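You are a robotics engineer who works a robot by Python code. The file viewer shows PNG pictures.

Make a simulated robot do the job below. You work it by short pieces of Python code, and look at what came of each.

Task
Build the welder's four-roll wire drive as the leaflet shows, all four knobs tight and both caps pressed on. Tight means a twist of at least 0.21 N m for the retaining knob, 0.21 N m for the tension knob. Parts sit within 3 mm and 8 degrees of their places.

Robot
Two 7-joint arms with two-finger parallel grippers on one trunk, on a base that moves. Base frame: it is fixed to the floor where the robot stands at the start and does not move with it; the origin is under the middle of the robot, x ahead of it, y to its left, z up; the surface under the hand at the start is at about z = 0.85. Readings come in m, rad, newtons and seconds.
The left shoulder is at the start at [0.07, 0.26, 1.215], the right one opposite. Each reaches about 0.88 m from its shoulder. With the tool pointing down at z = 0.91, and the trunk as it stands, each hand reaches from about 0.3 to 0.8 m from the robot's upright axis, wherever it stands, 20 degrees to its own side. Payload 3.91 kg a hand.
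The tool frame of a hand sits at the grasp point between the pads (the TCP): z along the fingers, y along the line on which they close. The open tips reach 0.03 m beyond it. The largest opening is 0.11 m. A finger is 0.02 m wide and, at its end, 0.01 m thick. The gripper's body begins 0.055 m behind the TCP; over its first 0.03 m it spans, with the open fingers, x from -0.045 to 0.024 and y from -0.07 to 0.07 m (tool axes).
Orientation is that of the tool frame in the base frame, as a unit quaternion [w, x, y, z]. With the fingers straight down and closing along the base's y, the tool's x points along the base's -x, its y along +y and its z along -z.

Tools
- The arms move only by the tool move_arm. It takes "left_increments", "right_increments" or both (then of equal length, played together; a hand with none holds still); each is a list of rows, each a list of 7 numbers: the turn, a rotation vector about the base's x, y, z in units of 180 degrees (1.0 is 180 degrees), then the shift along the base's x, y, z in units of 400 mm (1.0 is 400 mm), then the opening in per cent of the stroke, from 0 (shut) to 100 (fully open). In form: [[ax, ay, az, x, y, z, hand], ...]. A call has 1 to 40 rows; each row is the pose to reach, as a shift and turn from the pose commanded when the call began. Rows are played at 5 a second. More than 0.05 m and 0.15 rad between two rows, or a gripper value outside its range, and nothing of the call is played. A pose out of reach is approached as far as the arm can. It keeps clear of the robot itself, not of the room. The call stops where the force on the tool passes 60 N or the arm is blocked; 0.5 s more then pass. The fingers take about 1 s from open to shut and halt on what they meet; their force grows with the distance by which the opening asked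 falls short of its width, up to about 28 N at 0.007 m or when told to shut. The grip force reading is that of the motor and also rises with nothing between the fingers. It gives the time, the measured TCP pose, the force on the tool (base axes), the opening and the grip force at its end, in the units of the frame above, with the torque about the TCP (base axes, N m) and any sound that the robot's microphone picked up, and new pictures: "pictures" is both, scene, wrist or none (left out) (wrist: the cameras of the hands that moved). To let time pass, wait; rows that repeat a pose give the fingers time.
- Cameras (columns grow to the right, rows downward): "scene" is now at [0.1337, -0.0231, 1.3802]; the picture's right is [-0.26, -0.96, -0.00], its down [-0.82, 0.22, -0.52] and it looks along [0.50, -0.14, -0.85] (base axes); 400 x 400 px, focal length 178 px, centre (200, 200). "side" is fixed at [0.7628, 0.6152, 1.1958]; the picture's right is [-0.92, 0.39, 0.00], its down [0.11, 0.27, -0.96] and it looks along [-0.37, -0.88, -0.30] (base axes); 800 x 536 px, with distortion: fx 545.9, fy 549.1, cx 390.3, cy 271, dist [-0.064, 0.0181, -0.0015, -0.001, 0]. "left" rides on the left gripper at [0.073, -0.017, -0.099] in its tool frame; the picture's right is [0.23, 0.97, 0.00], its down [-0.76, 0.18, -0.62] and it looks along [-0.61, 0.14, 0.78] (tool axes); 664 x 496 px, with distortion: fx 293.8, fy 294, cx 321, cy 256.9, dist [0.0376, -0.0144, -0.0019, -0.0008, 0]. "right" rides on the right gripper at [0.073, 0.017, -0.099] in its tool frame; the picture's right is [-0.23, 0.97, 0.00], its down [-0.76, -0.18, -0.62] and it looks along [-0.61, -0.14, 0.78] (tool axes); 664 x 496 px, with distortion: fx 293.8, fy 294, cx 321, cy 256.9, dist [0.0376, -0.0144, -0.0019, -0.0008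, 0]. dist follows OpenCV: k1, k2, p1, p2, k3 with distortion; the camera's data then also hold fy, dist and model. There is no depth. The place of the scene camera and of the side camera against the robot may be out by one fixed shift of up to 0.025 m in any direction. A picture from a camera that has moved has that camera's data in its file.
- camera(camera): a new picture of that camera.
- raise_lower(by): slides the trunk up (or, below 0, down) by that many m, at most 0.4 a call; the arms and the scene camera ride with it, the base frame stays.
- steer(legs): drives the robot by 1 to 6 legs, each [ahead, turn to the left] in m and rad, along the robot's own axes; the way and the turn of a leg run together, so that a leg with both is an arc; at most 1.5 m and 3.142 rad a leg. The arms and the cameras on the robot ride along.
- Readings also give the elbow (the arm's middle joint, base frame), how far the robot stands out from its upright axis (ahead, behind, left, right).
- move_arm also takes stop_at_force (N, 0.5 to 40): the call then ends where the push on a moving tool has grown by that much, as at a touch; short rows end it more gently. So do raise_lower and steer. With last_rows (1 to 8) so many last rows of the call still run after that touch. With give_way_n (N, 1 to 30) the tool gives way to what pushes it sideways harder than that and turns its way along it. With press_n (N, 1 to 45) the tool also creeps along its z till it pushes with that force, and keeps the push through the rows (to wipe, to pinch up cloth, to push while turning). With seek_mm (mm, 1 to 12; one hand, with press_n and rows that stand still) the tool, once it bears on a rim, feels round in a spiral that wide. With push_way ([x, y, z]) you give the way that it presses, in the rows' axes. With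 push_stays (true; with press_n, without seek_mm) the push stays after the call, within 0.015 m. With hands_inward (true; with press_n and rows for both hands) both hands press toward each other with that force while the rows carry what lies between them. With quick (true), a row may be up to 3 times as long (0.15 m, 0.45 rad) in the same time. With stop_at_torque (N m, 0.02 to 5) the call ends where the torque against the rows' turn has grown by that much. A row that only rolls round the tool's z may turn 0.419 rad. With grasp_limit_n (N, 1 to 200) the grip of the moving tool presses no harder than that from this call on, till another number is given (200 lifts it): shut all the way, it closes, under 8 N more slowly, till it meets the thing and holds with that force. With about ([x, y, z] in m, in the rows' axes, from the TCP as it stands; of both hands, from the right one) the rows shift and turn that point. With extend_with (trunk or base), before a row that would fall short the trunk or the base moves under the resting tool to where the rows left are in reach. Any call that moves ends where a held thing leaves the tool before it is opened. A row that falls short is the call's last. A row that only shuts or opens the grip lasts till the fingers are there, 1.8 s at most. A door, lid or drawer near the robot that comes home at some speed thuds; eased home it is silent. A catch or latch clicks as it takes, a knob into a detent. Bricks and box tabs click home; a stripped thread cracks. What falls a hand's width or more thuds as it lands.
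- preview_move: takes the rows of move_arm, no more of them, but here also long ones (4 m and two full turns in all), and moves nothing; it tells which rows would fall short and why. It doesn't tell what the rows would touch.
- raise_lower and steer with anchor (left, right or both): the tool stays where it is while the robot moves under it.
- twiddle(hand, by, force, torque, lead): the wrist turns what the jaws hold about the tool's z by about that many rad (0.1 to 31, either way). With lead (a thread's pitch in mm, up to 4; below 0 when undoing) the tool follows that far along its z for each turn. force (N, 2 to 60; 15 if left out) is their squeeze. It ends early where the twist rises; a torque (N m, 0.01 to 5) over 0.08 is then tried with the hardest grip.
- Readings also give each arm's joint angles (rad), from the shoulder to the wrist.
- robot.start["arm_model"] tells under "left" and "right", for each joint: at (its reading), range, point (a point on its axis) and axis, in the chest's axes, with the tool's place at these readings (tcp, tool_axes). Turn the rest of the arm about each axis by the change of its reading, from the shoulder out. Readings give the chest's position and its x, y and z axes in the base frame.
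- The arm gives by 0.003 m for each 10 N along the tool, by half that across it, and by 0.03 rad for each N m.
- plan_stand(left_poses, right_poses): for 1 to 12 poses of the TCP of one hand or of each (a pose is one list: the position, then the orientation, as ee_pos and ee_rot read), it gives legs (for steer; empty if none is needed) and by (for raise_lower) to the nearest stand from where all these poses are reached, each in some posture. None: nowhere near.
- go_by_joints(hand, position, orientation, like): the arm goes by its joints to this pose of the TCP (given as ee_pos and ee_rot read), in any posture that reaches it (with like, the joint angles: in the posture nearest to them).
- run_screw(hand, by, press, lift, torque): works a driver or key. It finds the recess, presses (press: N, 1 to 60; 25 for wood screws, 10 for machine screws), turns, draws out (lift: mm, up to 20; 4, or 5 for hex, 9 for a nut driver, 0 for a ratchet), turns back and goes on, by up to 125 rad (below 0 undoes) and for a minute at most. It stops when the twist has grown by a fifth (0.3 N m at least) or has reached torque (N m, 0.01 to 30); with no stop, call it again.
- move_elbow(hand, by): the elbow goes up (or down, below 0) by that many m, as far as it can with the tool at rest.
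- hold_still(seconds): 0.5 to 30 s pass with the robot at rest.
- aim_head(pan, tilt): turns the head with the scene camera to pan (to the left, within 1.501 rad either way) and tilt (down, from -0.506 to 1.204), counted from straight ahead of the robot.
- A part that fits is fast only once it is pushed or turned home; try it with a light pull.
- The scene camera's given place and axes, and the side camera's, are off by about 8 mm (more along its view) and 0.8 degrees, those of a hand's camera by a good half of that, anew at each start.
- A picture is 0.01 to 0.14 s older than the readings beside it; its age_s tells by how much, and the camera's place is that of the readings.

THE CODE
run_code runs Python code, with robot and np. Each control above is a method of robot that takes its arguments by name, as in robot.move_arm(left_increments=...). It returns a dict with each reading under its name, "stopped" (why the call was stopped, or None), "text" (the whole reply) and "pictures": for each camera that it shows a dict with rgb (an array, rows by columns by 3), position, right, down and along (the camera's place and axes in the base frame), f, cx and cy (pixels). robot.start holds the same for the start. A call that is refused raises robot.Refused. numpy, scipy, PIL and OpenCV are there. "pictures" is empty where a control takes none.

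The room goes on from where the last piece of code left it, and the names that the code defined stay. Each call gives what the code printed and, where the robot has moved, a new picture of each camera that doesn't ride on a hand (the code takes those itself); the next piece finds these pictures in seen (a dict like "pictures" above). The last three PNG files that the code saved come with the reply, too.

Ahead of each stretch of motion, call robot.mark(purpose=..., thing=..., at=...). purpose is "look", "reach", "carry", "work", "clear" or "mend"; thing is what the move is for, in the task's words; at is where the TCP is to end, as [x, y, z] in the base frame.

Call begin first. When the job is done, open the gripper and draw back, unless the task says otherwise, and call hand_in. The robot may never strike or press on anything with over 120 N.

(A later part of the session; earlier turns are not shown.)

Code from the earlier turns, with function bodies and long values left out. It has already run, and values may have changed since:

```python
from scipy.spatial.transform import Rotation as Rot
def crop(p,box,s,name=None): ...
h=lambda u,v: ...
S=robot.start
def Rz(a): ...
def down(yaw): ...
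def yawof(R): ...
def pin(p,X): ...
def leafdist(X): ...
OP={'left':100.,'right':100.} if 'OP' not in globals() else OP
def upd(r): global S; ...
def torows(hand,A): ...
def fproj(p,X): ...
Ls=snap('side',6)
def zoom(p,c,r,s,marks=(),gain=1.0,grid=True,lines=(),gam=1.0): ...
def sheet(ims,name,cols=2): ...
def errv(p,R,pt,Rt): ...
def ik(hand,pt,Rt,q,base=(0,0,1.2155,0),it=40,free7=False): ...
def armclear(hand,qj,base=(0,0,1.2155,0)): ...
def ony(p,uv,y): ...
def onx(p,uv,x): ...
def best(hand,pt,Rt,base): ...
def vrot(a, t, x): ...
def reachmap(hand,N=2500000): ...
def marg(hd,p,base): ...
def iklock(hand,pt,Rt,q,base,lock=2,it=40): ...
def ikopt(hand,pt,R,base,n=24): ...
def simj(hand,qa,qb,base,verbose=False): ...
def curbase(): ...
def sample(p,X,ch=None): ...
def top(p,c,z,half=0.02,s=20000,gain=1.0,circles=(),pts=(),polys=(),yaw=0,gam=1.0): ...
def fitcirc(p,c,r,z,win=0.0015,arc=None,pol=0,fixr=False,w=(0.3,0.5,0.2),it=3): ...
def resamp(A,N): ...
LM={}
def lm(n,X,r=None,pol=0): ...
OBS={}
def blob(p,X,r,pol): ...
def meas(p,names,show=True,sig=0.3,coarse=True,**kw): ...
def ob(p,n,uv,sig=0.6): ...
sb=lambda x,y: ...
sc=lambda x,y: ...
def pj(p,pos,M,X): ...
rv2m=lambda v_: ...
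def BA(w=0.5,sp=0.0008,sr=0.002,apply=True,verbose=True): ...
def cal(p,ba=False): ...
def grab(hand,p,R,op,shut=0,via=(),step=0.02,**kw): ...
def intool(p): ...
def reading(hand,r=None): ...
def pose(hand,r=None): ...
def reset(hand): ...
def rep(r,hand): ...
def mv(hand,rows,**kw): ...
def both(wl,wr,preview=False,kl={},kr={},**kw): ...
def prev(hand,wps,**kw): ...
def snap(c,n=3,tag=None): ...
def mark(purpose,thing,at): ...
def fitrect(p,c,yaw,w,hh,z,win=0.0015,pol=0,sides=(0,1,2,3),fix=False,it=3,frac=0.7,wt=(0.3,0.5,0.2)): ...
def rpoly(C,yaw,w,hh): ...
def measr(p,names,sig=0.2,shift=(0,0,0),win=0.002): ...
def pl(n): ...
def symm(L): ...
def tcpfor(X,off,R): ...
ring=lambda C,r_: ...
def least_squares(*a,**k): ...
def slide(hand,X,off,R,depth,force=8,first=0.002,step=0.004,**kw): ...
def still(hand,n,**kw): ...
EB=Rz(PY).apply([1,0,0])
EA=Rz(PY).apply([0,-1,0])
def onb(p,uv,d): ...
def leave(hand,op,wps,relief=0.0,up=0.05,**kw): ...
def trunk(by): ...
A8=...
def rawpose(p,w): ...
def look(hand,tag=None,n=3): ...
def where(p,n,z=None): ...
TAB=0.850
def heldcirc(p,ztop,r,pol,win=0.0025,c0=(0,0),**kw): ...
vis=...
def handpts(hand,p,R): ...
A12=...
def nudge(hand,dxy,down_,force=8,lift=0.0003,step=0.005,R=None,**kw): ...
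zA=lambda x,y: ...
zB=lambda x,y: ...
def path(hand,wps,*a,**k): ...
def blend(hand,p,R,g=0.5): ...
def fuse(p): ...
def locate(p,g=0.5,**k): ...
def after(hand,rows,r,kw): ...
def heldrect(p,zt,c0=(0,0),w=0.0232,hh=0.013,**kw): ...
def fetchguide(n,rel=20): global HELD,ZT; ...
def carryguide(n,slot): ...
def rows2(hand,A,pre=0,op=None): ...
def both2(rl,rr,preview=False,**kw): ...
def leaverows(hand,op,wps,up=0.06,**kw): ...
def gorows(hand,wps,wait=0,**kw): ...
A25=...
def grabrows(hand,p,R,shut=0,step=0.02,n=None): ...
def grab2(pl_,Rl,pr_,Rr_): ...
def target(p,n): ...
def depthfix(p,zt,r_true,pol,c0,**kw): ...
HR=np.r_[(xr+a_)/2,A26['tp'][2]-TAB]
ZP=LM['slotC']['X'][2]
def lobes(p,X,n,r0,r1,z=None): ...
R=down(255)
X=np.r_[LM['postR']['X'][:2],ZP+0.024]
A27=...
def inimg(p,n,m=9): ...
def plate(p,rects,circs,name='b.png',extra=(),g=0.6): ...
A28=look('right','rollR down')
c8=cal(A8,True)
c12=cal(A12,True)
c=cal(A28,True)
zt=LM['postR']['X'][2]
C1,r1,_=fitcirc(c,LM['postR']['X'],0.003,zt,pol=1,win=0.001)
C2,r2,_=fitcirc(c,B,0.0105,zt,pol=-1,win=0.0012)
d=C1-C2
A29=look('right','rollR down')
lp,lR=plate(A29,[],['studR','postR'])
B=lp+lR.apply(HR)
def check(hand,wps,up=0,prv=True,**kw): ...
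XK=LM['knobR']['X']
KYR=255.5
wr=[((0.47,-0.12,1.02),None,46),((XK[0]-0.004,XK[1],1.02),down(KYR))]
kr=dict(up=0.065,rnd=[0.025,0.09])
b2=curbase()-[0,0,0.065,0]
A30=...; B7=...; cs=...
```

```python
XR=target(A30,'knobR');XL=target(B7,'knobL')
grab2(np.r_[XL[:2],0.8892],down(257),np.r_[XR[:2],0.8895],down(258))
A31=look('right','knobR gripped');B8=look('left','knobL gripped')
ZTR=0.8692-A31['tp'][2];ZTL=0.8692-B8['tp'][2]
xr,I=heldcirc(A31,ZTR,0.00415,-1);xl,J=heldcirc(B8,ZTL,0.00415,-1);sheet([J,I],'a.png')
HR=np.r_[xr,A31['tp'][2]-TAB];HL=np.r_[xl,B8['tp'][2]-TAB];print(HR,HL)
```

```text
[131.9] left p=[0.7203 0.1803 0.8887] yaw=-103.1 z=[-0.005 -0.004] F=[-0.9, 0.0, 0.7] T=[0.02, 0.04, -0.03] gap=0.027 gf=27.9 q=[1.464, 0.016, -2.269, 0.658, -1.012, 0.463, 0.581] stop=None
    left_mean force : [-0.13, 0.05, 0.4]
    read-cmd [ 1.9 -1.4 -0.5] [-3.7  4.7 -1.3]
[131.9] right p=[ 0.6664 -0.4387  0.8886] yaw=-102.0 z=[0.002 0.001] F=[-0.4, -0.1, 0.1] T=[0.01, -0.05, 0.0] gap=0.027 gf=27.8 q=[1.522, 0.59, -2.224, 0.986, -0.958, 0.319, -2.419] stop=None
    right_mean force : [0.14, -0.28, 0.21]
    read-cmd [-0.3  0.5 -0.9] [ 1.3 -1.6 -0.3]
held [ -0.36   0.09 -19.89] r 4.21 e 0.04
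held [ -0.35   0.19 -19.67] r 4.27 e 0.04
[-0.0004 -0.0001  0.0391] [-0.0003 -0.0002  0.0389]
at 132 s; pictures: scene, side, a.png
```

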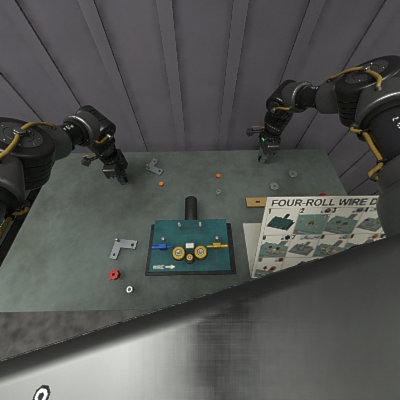

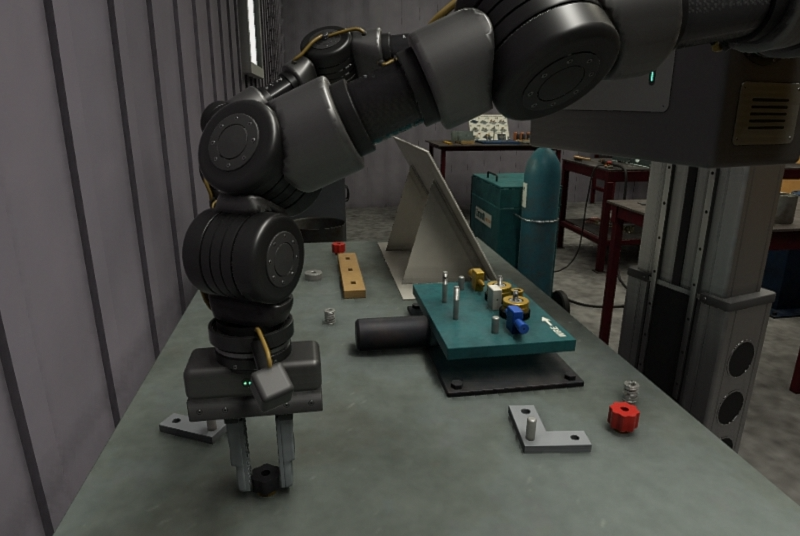

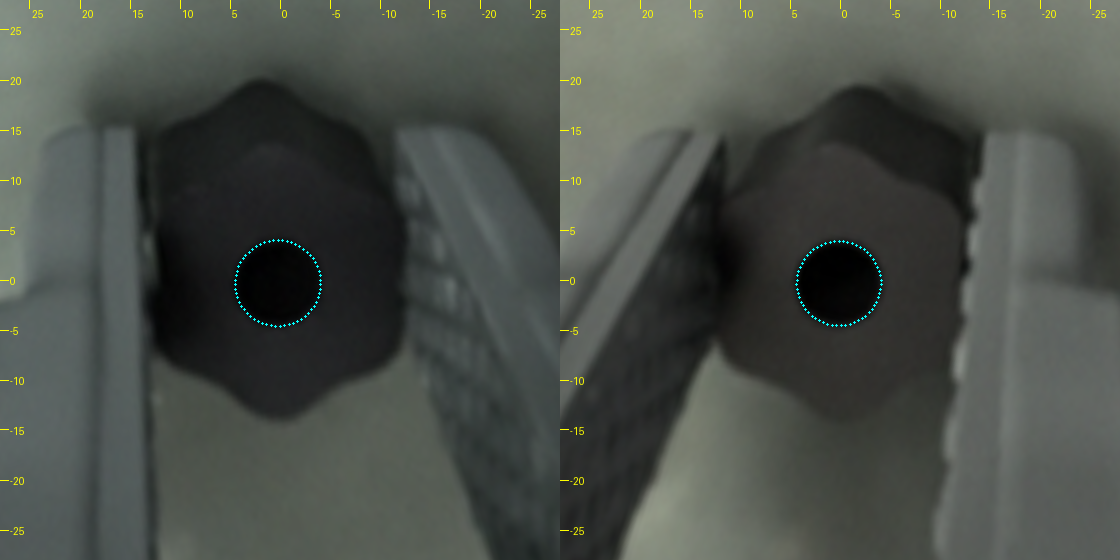

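```python
R=down(255);X=LM['postL']['X'];p=tcpfor(X+[0,0,0.004],HL,R);p0=pose('left')[0]
wl=[(p0+[0,0,0.07],None),((0.45,0.08,1.02),None),(p+[0,0,0.035],R),(p,R)];kl=dict(rnd=[0.04,0.08,0.02])
p1=pose('right')[0];wr=[(p1+[0,0,0.07],None),((0.55,-0.28,1.0),down(255))]
rl=gorows('left',wl,**kl);rr=gorows('right',wr,step=0.025)
if both2(rl,rr,preview=True):
    mark('carry','retaining knob',p-[0,0,0.006]);both2(rl,rr)
    B9=look('left','knob at postL');crop(B9,(0,0,664,330),2,'a.png')
    LM['pivL']['r']=0.0034
    lp,lR=plate(B9,[],['studL','postR','pivL'])
    print('offset mm',(lp+lR.apply(HL)-X)*1000,yawof(lR),(pose('left')[0]+R.apply(HL)-X)*1000)
    I=heldcirc(B9,ZTL,0.00415,-1)[1]
    s12=snap('side',4);B=lp+lR.apply(HL)
    sheet([I,zoom(s12,fproj(cs,B)[0],20,14,gain=2,lines=[fproj(cs,ring(B,0.01)),fproj(cs,ring(X,0.003))])],'c.png')
```

```text
16 every row is in reach
[135.6] left p=[0.3354 0.0156 0.9838] yaw=-104.7 z=[-0.001  0.002] F=[0.5, -0.1, -0.3] T=[0.03, -0.03, 0.01] gap=0.027 gf=28.1 q=[1.674, -0.176, -1.915, 2.279, -1.227, -0.15, 2.154] stop=None
    read-cmd [ 0.8 -0.3 -0.9] [1.6 1.2 5.2]
[135.6] right p=[ 0.5489 -0.2816  1.001 ] yaw=-105.0 z=[ 0.001 -0.004] F=[-0.6, 0.3, 0.5] T=[0.02, 0.0, 0.03] gap=0.027 gf=27.6 q=[1.751, 0.665, -2.012, 1.899, -1.216, 0.028, -1.669] stop=None
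    read-cmd [-1.1 -1.6  1. ] [-4.4 -0.8  0.8]
located-cmd [-0.47 -0.37 -0.41  0.1   0.08 -0.11] res {'studL': [-0.4, 0.1], 'postR': [0.2, 0.1], 'pivL': [0.1, -0.1]}
offset mm [-0.3031 -0.1696  3.2298] -104.76531262471237 [-0.0638 -0.2034  3.4524]
held [ -0.34   0.1  -19.67] r 4.23 e 0.08
at 136 s; pictures: scene, side, a.png, b.png, c.png
```

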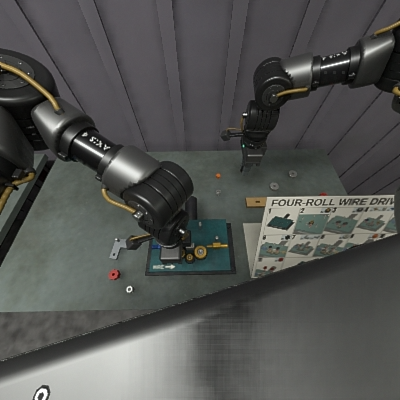

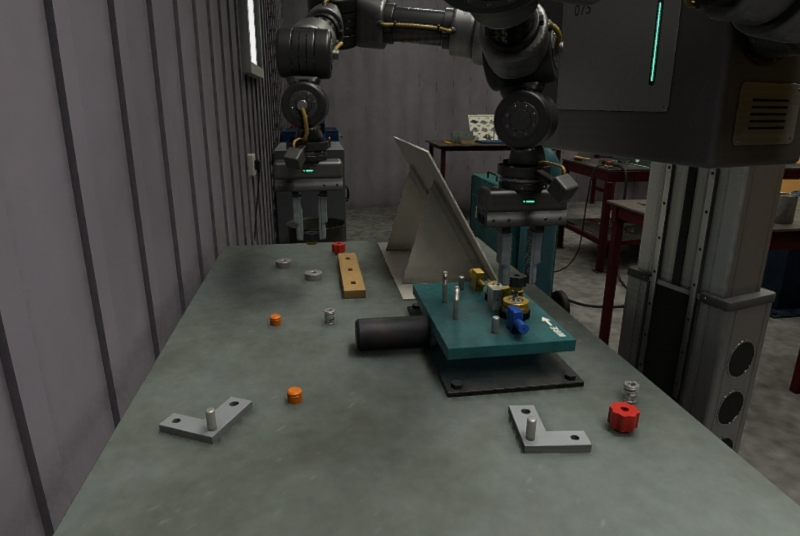

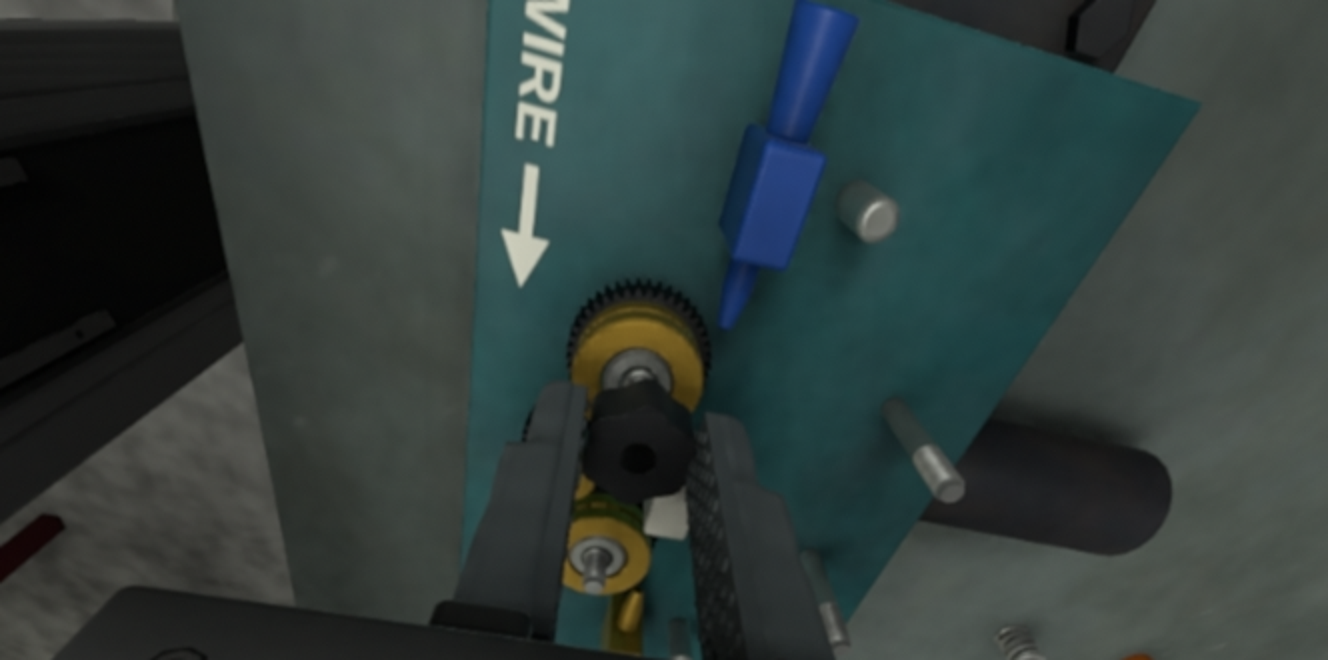

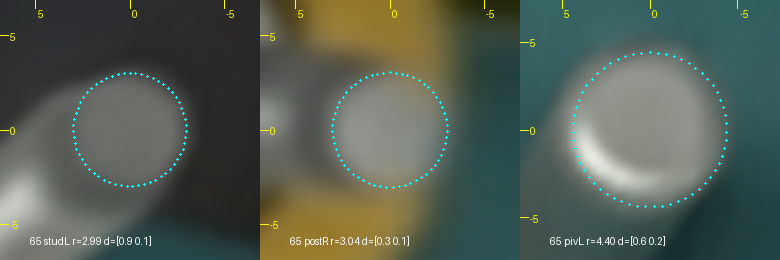

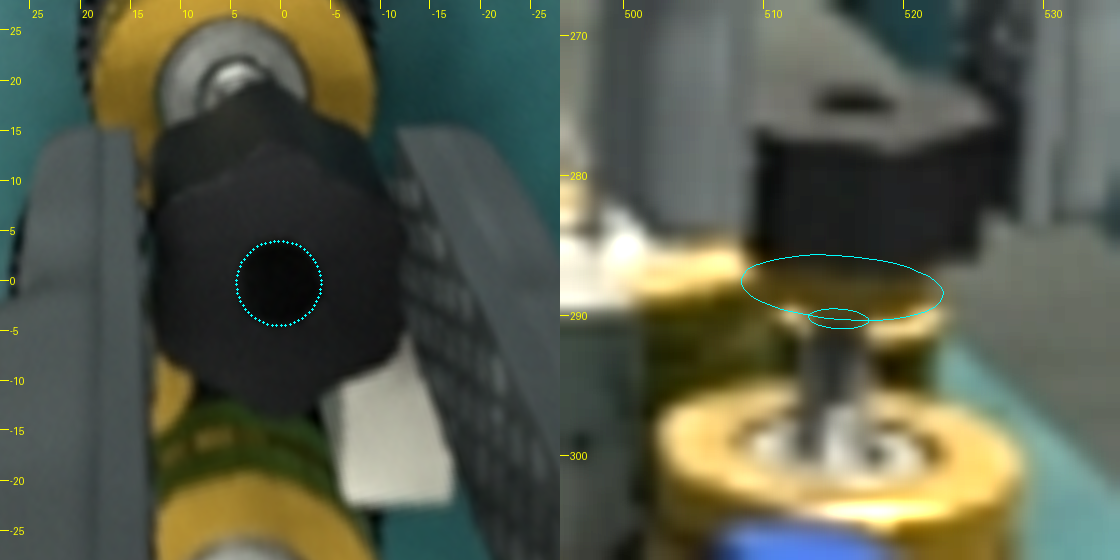

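```python
OBS.pop((B9['i'],'pivL'))
r=slide('left',X,HL,R,0.014,first=0.002,force=5,step=0.003)
B10=look('left','knob on postL')
lp,lR=plate(B10,[],['studL','postR'])
B=lp+lR.apply(HL);print('offset mm',(B-X)*1000,'over plate',(B[2]-ZP)*1000)
I=heldcirc(B10,ZTL,0.00415,-1)[1];s12=snap('side',4)
sheet([I,zoom(s12,fproj(cs,B)[0],20,14,gain=2,lines=[fproj(cs,ring(B,0.01)),fproj(cs,ring(X,0.003))])],'c.png')
```

```text
[137.7] left p=[0.3342 0.0166 0.9709] yaw=-105.1 z=[0.008 0.003] F=[0.1, 1.0, 0.0] T=[0.05, 0.02, 0.02] gap=0.027 gf=27.9 q=[1.644, -0.182, -1.943, 2.265, -1.23, -0.188, 2.135] stop=stopped in row 7 (left hand): the force on the tool changed by as much as was asked; the commanded pose now lies on the row's line, as far along as the tool got
    stopped in row 7 (left hand) : the force on the tool changed by as much as was asked; the commanded pose now lies on the row's line, as far along as the tool got
    (cmd reset; read-cmd [-0.4  0.7  4.2] )
located-cmd [ 0.19 -0.91 -0.18 -0.12  0.19  0.22] res {'studL': [-0.0, -0.0], 'postR': [0.1, 0.1]}
offset mm [ 0.0107 -0.159  -9.7378] over plate 28.17682268670618
held [ -0.38   0.09 -19.67] r 4.05 e 0.17
at 138 s; pictures: scene, side, b.png, c.png
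```

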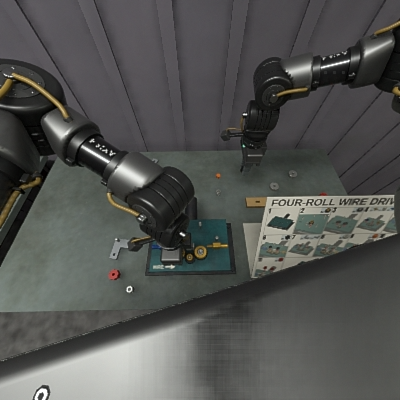

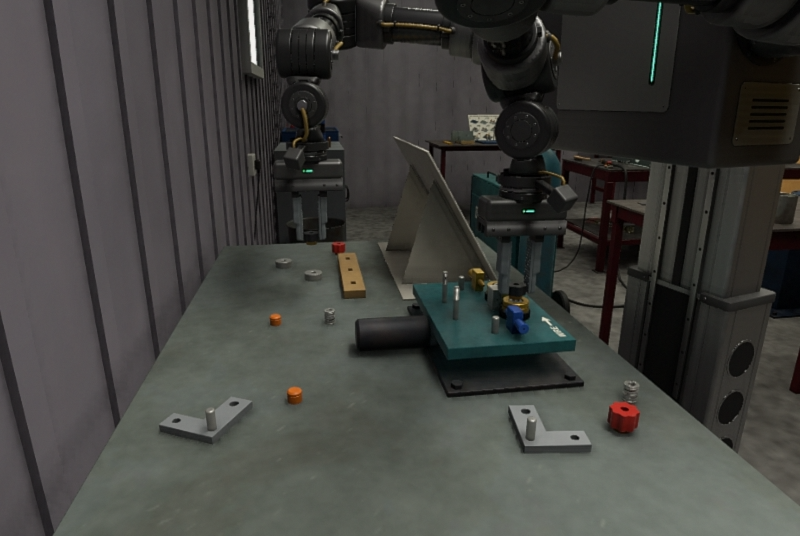

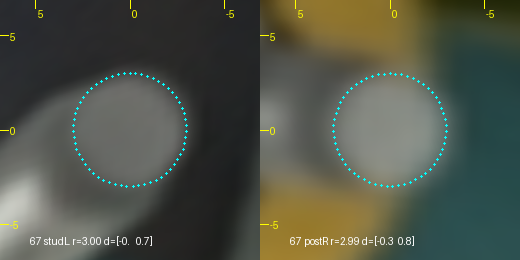

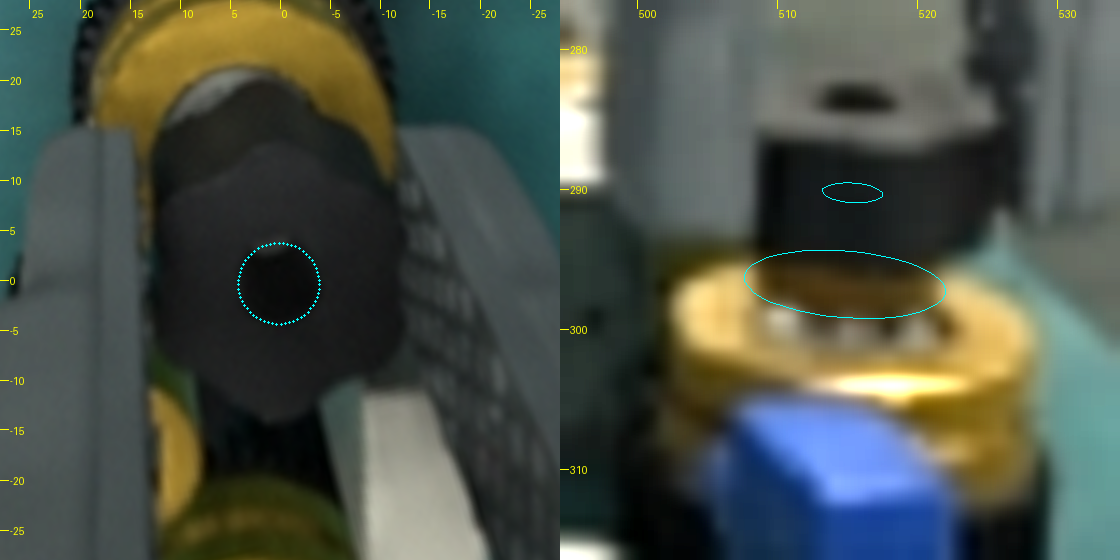

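```python
def twid(hand,**kw):
    r=upd(robot.twiddle(hand=hand,**kw));rep(r,hand);reset(hand);OP[hand]=S[hand+'_finger_gap']/0.0011;return r
def sideknob(X,ztop,name=None,r=0.0135):
    s=snap('side',4);C=np.r_[X[:2],ztop]
    return zoom(s,fproj(cs,C)[0]+[0,5],20,14,gain=2,lines=[fproj(cs,ring(C,0.0042))]),s
mark('work','retaining knob',pose('left')[0]-[0,0,0.004])
r=twid('left',by=12.6,force=15,torque=0.3,lead=1.25)
B11=look('left','knobL 2 turns');crop(B11,(100,40,560,330),3,'a.png')
I,s13=sideknob(X,ZP+0.028+0.019);I.save('c.png')
```

```text
[176.5] left p=[0.3335 0.0145 0.9678] yaw=72.2 z=[ 0.004 -0.012] F=[0.0, -0.3, -0.4] T=[0.04, -0.01, -0.05] gap=0.0422 gf=0.0 q=[1.491, -0.129, -1.803, 2.26, -1.445, -0.213, -1.068] stop=None
    left_mean force : [-0.12, 0.08, -0.05]
    fingers rolled : 12.601
    strokes : 5
at 177 s; pictures: scene, side, a.png, c.png
```

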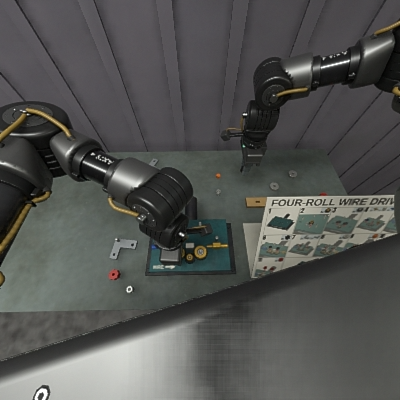

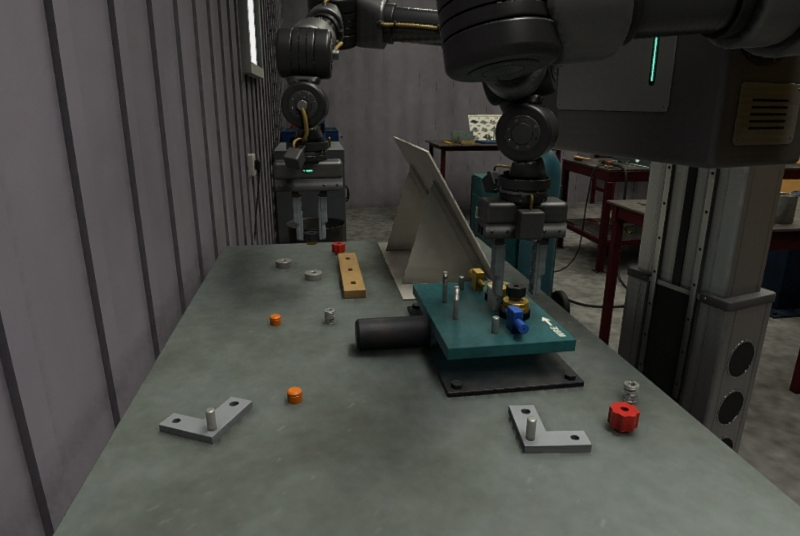

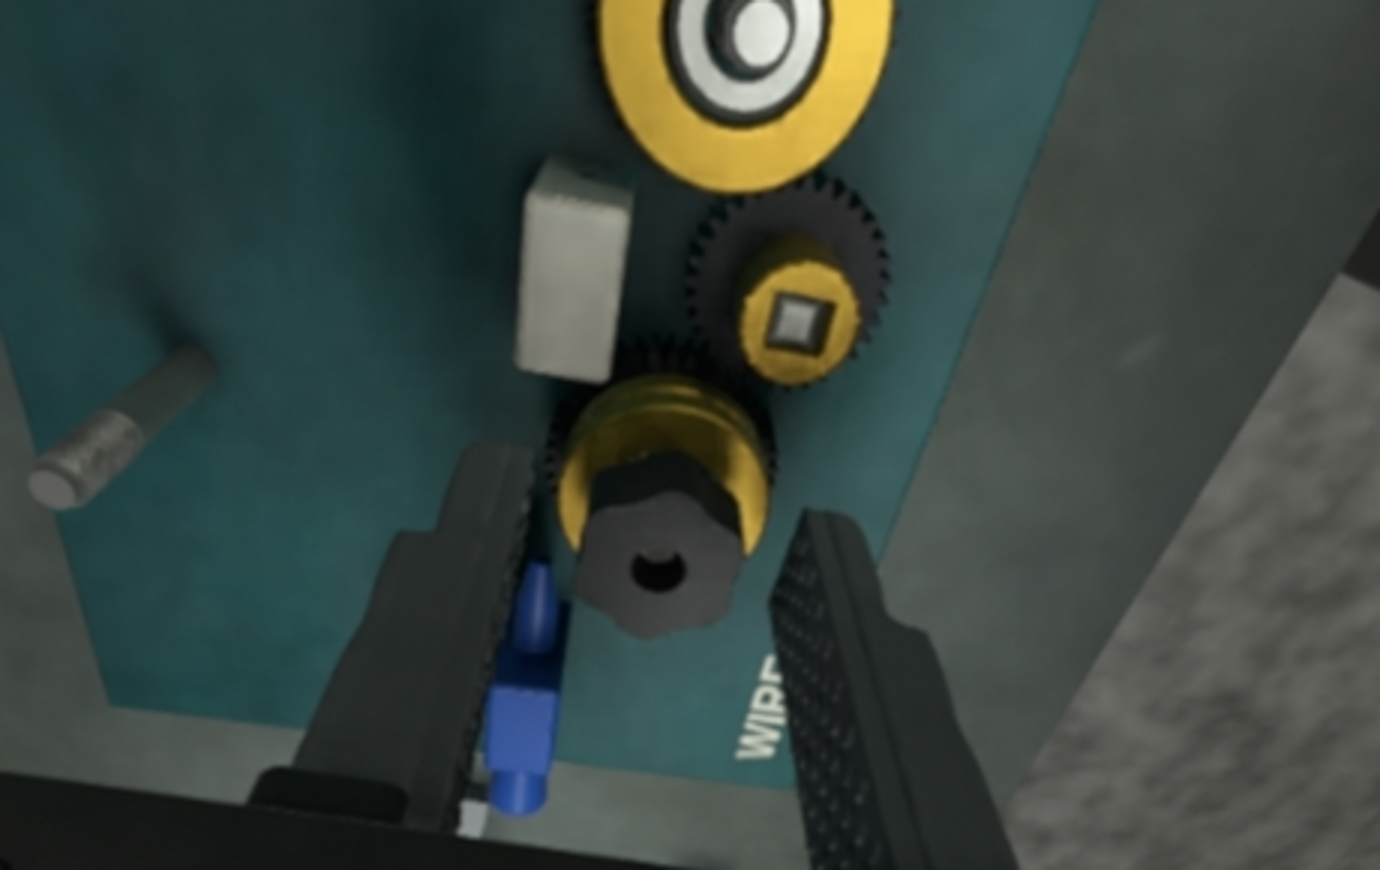

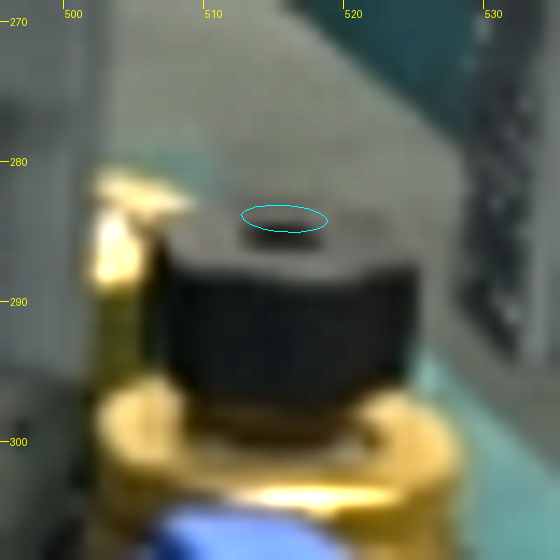

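```python
r=twid('left',by=15,force=15,torque=0.3,lead=1.25)
print(r['text'])
B12=look('left','knobL tight');crop(B12,(100,40,560,330),3,'a.png')
I,s13=sideknob(X,ZP+0.024+0.019);I.save('c.png')
```

```text
[226.6] left p=[0.3336 0.0151 0.9665] yaw=11.5 z=[-0.007 -0.015] F=[0.1, 0.8, 0.2] T=[0.0, 0.0, -0.02] gap=0.1096 gf=0.1 q=[1.606, -0.157, -1.932, 2.26, -1.244, -0.208, -2.138] stop=the twist at the wrist rose to the torque asked for
    left_mean force : [-0.12, 0.39, 0.21]
    fingers rolled : 7.156
    strokes : 5
clock: 226.6
left_ee_pos: [0.3336, 0.0151, 0.9665]
left_ee_rot: [-0.004, -0.1, 0.995, -0.007]
left_contact_force: [0.1, 0.8, 0.2]
left_mean force: [-0.12, 0.39, 0.21]
left_wrist_torque: [0.0, 0.0, -0.02]
left_finger_gap: 0.1096
left_finger_force: 0.1
left_joint angles: [1.606, -0.157, -1.932, 2.26, -1.244, -0.208, -2.138]
left_elbow: [0.4957, 0.1756, 1.3076]
right_ee_pos: [0.5491, -0.2815, 1.0009]
right_ee_rot: [0.002, 0.793, 0.609, -0.001]
right_contact_force: [0.6, 0.4, 0.0]
right_mean force: [-0.34, 0.13, -0.06]
right_wrist_torque: [0.0, 0.02, 0.02]
right_finger_gap: 0.027
right_finger_force: 28.4
right_joint angles: [1.747, 0.665, -2.011, 1.897, -1.216, 0.024, -1.67]
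right_elbow: [0.4422, -0.4717, 1.3484]
trunk travel left (down, up): [-0.817, 0.123]
robot x, y, heading: [0.0551, -0.0003, -0.001]
stands out: [0.553, 0.284, 0.325, 0.548]
chest position: [0.0566, -0.0001, 1.3072]
chest axes: [[1.0, 0.0022, -0.0002], [-0.0022, 1.0, 0.0002], [0.0002, -0.0002, 1.0]]
head pan, tilt: [-0.265, 1.025]
fingers rolled: 7.156
strokes: 5
stopped: the twist at the wrist rose to the torque asked for
at 227 s; pictures: scene, side, a.png, c.png
```

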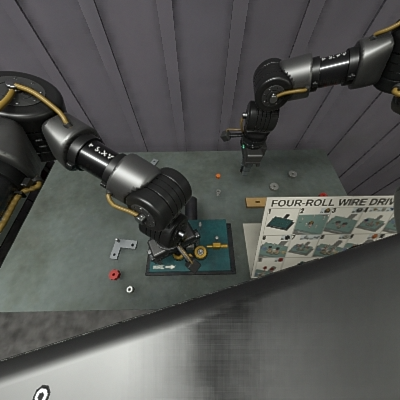

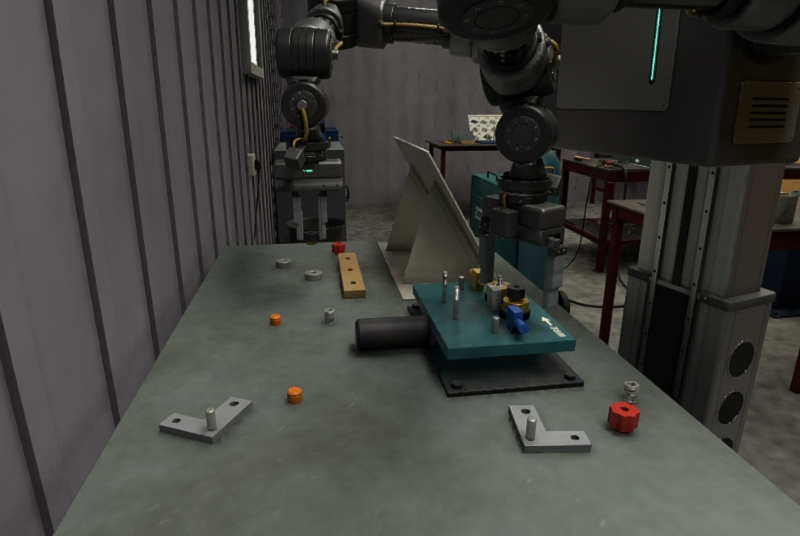

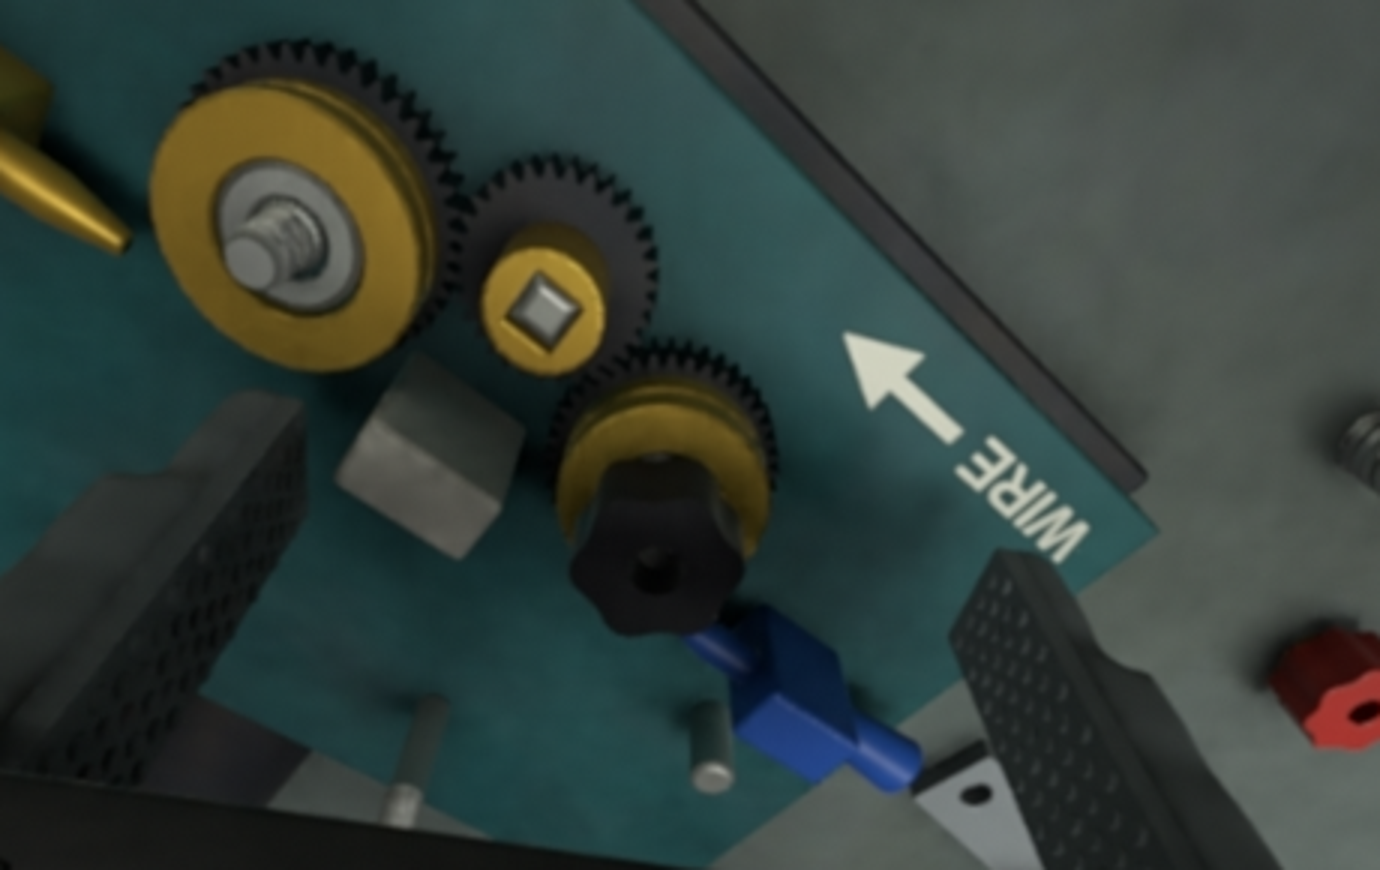

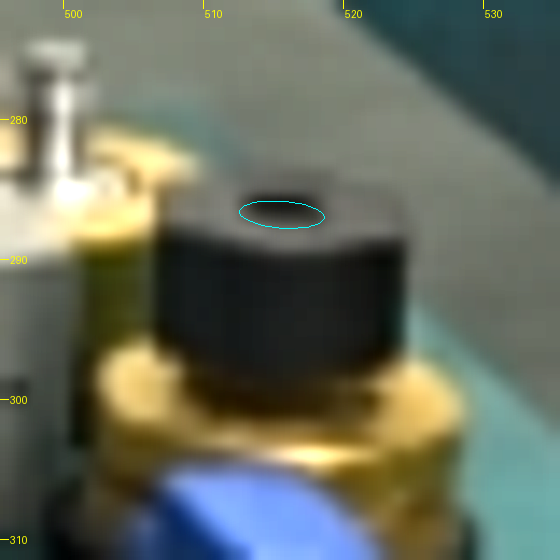

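```python
R=down(8);X=LM['postR']['X'];p=tcpfor(X+[0,0,0.004],HR,R)
wr=[((0.46,-0.12,1.02),down(310)),(p+[0,0,0.03],down(3)),(p,R)];kr=dict(rnd=[0.06,0.018],astep=0.14)
p0=pose('left')[0];print(OP)
wl=[(p0+[0,0,0.06],None),((0.48,0.13,1.03),down(70),30),((0.69,0.09,0.99),down(139))];kl=dict(rnd=[0.025,0.08],astep=0.14)
rl=gorows('left',wl,**kl);rr=gorows('right',wr,wait=6,**kr)
print(ikopt('right',p,R,curbase()))
if check('right',wr,prv=False,**kr) and both2(rl,rr,preview=True):
    mark('carry','retaining knob',p-[0,0,0.014]);both2(rl,rr)
    A32=look('right','knob at postR');crop(A32,(0,0,664,330),2,'a.png')
    print(vis(A32,['pivR','pivL','postL','studL','studR','shaft']))
    B13=look('left','toward armF');crop(B13,(0,0,664,330),2,'c.png')
```

```text
{'left': 99.63636363636363, 'right': 0.0}
[ 1.9309 -0.2886 -2.213   2.4126 -0.7925 -0.2558 -2.3721]
rows 16 leaflet 0.072 arm 0.170 wall 0.186 | 
22 every row is in reach
[231.5] left p=[0.6894 0.0922 0.9896] yaw=139.1 z=[-0.001 -0.002] F=[-1.3, -0.5, -0.3] T=[-0.01, 0.02, 0.01] gap=0.03 gf=0.0 q=[1.623, -0.005, -2.014, 0.93, -1.236, 0.305, -1.312] stop=None
    read-cmd [-0.6  2.2 -0.4] [-1.9  0.7  2.5]
[231.5] right p=[ 0.3169 -0.0504  0.9863] yaw=7.8 z=[0.002 0.   ] F=[0.3, 0.4, -0.1] T=[0.01, -0.03, 0.0] gap=0.027 gf=27.6 q=[1.688, -0.157, -1.977, 2.419, -1.197, -0.234, -2.339] stop=None
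    read-cmd [ 0.2 -0.   1.4] [ 0.1 -2.  -3.6]
[('pivR', [221.0, 237.0]), ('pivL', [469.0, 271.0]), ('postL', [431.0, 217.0]), ('studL', [387.0, 327.0]), ('studR', [292.0, 317.0]), ('shaft', [376.0, 172.0])]
at 232 s; pictures: scene, side, a.png, c.png
```

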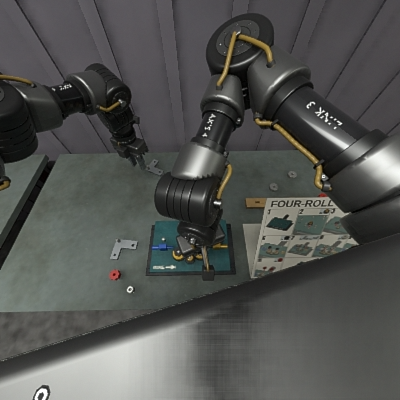

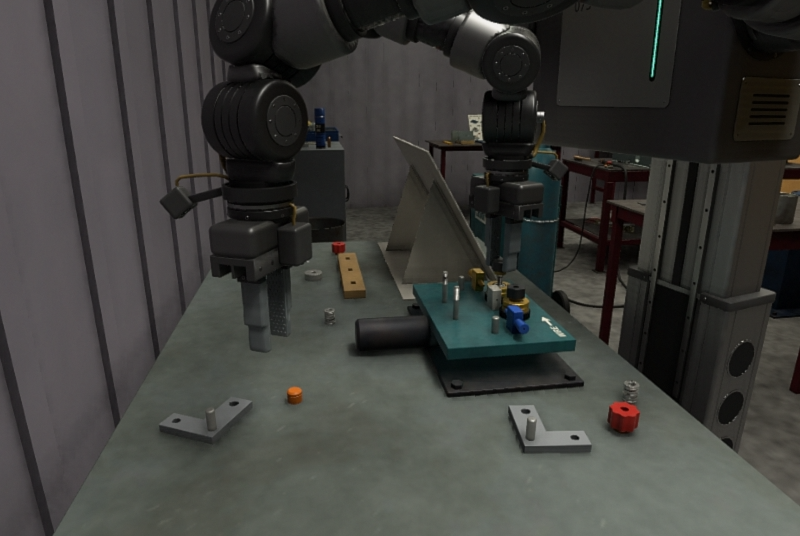

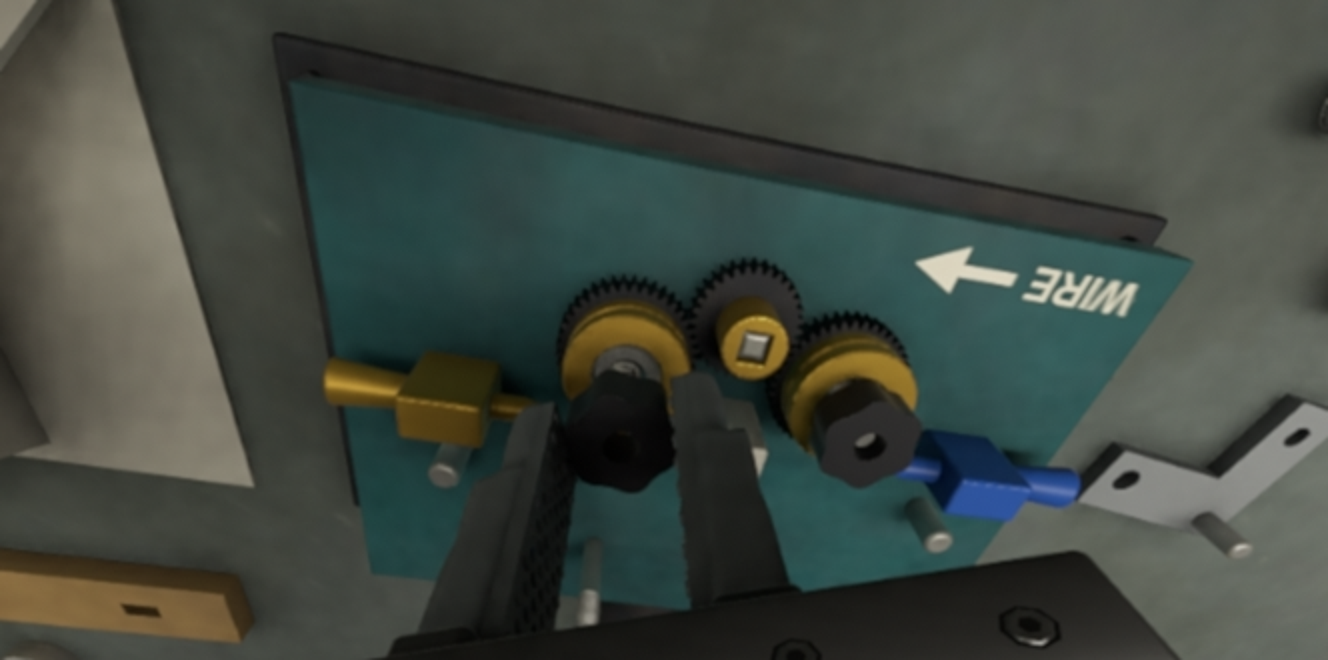

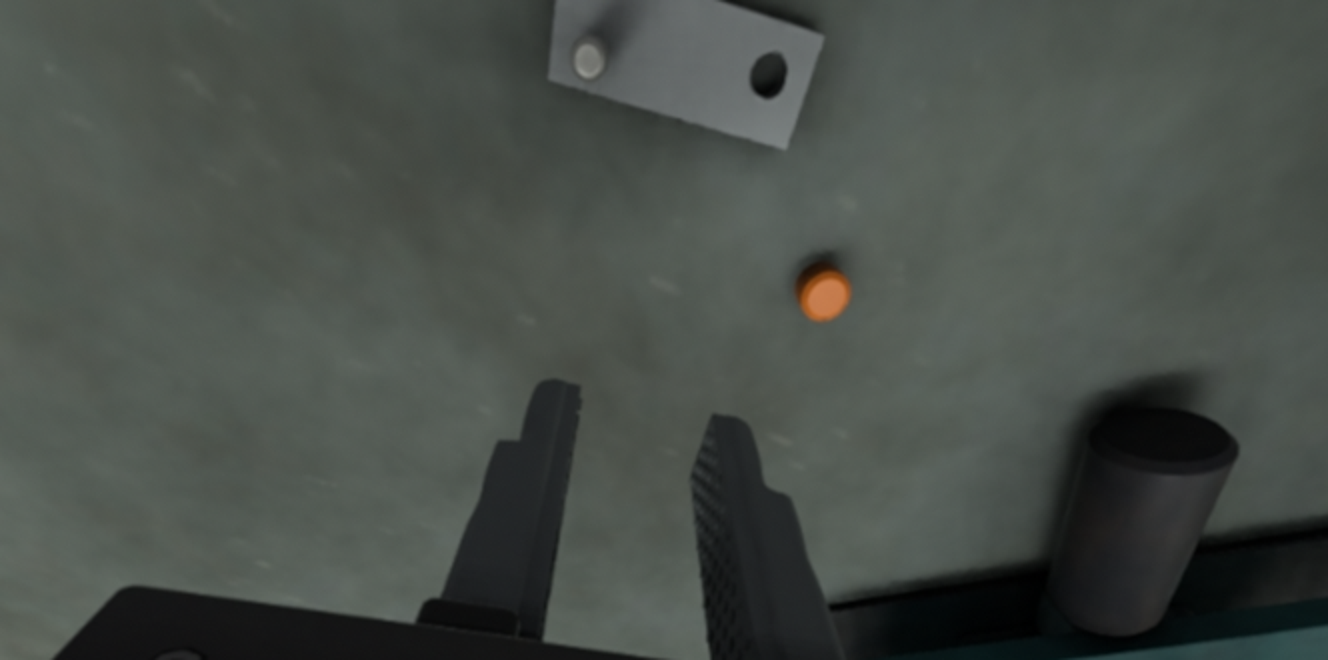

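```python
lm('knobLset',np.r_[LM['postL']['X'][:2],ZP+0.0435],0.0042,0)
lp,lR=plate(A32,['shaft'],['pivL','pivR','armNp','armNs','knobLset'])
print('offset mm',(lp+lR.apply(HR)-X)*1000,yawof(lR),(pose('right')[0]+R.apply(HR)-X)*1000)
I=heldcirc(A32,ZTR,0.00415,-1)[1];s12=snap('side',4);B=lp+lR.apply(HR)
sheet([I,zoom(s12,fproj(cs,B)[0],20,14,gain=2,lines=[fproj(cs,ring(B,0.01)),fproj(cs,ring(X,0.003))])],'c.png')
```

```text
located-cmd [ 0.14 -0.33 -0.84  0.59 -0.21  0.73] res {'shaft': [-0.3, -0.2], 'pivL': [-0.0, 0.0], 'pivR': [0.3, 0.1], 'armNp': [-0.1, -0.1], 'armNs': [0.1, 0.1], 'knobLset': [0.1, 0.1]}
offset mm [ 0.2065 -0.1871  4.4484] 7.9405792463963065 [ 0.1112 -0.1179  4.3822]
held [ -0.41   0.59 -19.89] r 4.0 e 0.15
at 232 s; pictures: b.png, c.png
```

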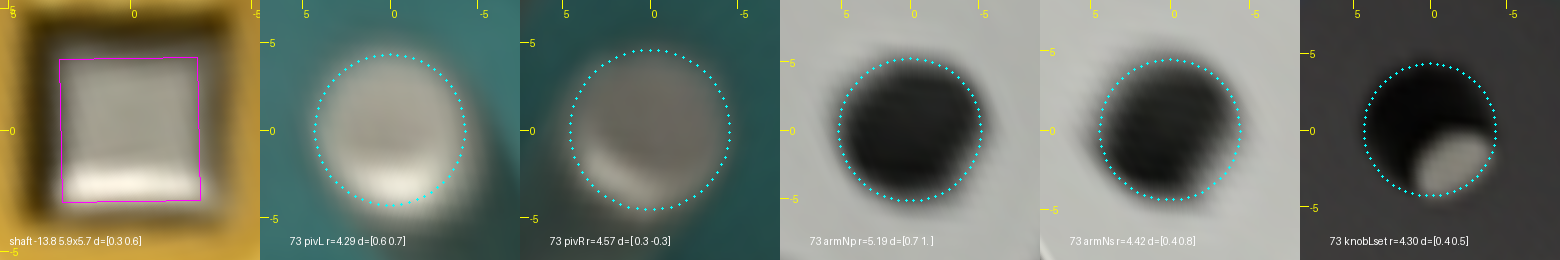

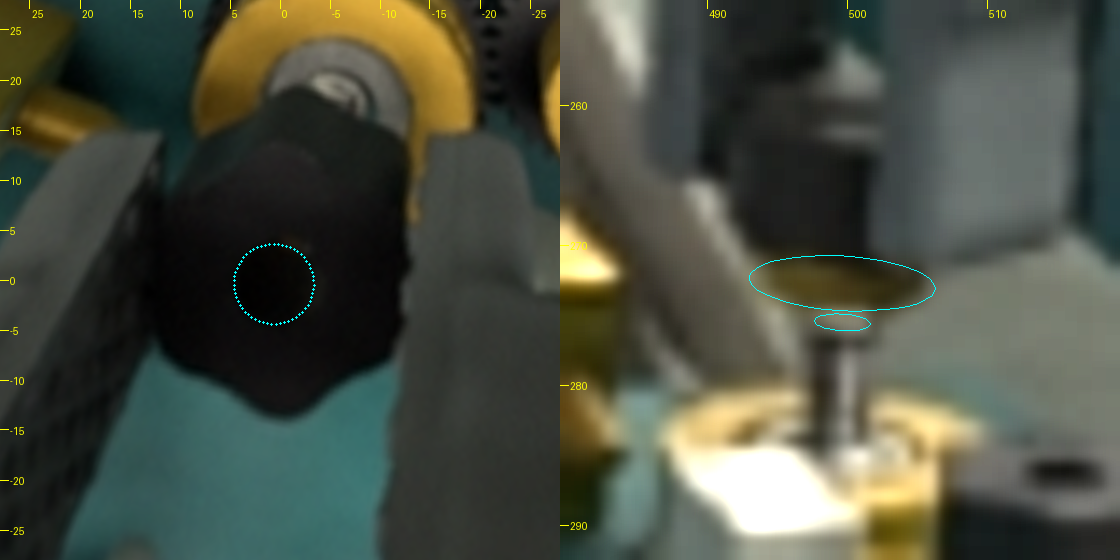

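```python
for n in('pivL','pivR','knobLset','shaft'): OBS.pop((A32['i'],n),None)
r=slide('right',X,HR,R,0.014,first=0.002,force=5,step=0.003)
B=reading('right')[0]+R.apply(HR);print('over plate',(B[2]-ZP)*1000)
def ramp(total,mx):
    n=int(np.ceil(abs(total)/mx))+1;w=np.ones(n);w[0]=w[-1]=0.5;return np.cumsum(w)/w.sum()*total
def rollrow(ax,ang,dz,op): return [*(ax*ang/np.pi),*(ax*dz/0.4),op]
def stroke(hand,ang,opn,pitch=0.00125,back=None,**kw):
    """turn clockwise with the grip shut, open a little, roll back, shut again"""
    ax=pose(hand)[1].apply([0,0,1]);dz=pitch*ang/2/np.pi;back=ang if back is None else back
    rows=[rollrow(ax,a,pitch*a/2/np.pi,0) for a in ramp(ang,0.4)];rows+=[rows[-1],rollrow(ax,ang,dz,opn/1.1)]
    rows+=[rollrow(ax,ang-a,dz,opn/1.1) for a in ramp(back,0.4)];rows+=[rows[-1],rollrow(ax,ang-back,dz,0)]
    return mv(hand,rows,**kw)
if abs(B[2]-ZP-0.028)<0.002:
    mark('work','retaining knob',pose('right')[0]-[0,0,0.004])
    I0,_=sideknob(X,ZP+0.028+0.019)
    try: r=stroke('right',5.1,36,stop_at_torque=0.15)
    except robot.Refused as e: print('refused',e)
    I1,_=sideknob(X,ZP+0.028+0.019);A33=look('right','stroke1');sheet([I0,I1],'c.png');crop(A33,(100,40,560,330),3,'a.png')
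```

```text
[233.4] right p=[ 0.3172 -0.0504  0.9706] yaw=7.8 z=[0.002 0.   ] F=[0.3, -0.2, 1.0] T=[0.0, 0.0, 0.01] gap=0.027 gf=28.0 q=[1.648, -0.159, -2.007, 2.393, -1.201, -0.269, -2.36] stop=stopped in row 7 (right hand): the force on the tool changed by as much as was asked; the commanded pose now lies on the row's line, as far along as the tool got
    stopped in row 7 (right hand) : the force on the tool changed by as much as was asked; the commanded pose now lies on the row's line, as far along as the tool got
    (cmd reset; read-cmd [ 0.5 -0.   3.7] )
over plate 27.635564183875804
[241.0] right p=[ 0.3162 -0.0514  0.9694] yaw=8.1 z=[-0.     0.006] F=[0.0, -0.2, -0.7] T=[-0.01, 0.03, -0.04] gap=0.0266 gf=27.7 q=[1.646, -0.15, -1.991, 2.402, -1.213, -0.265, -2.363] stop=None
    right_mean force : [0.11, 0.15, -0.11]
    read-cmd [-0.5 -1.  -0.2] [6.  0.4 2.4]
at 241 s; pictures: scene, side, c.png, a.png
```

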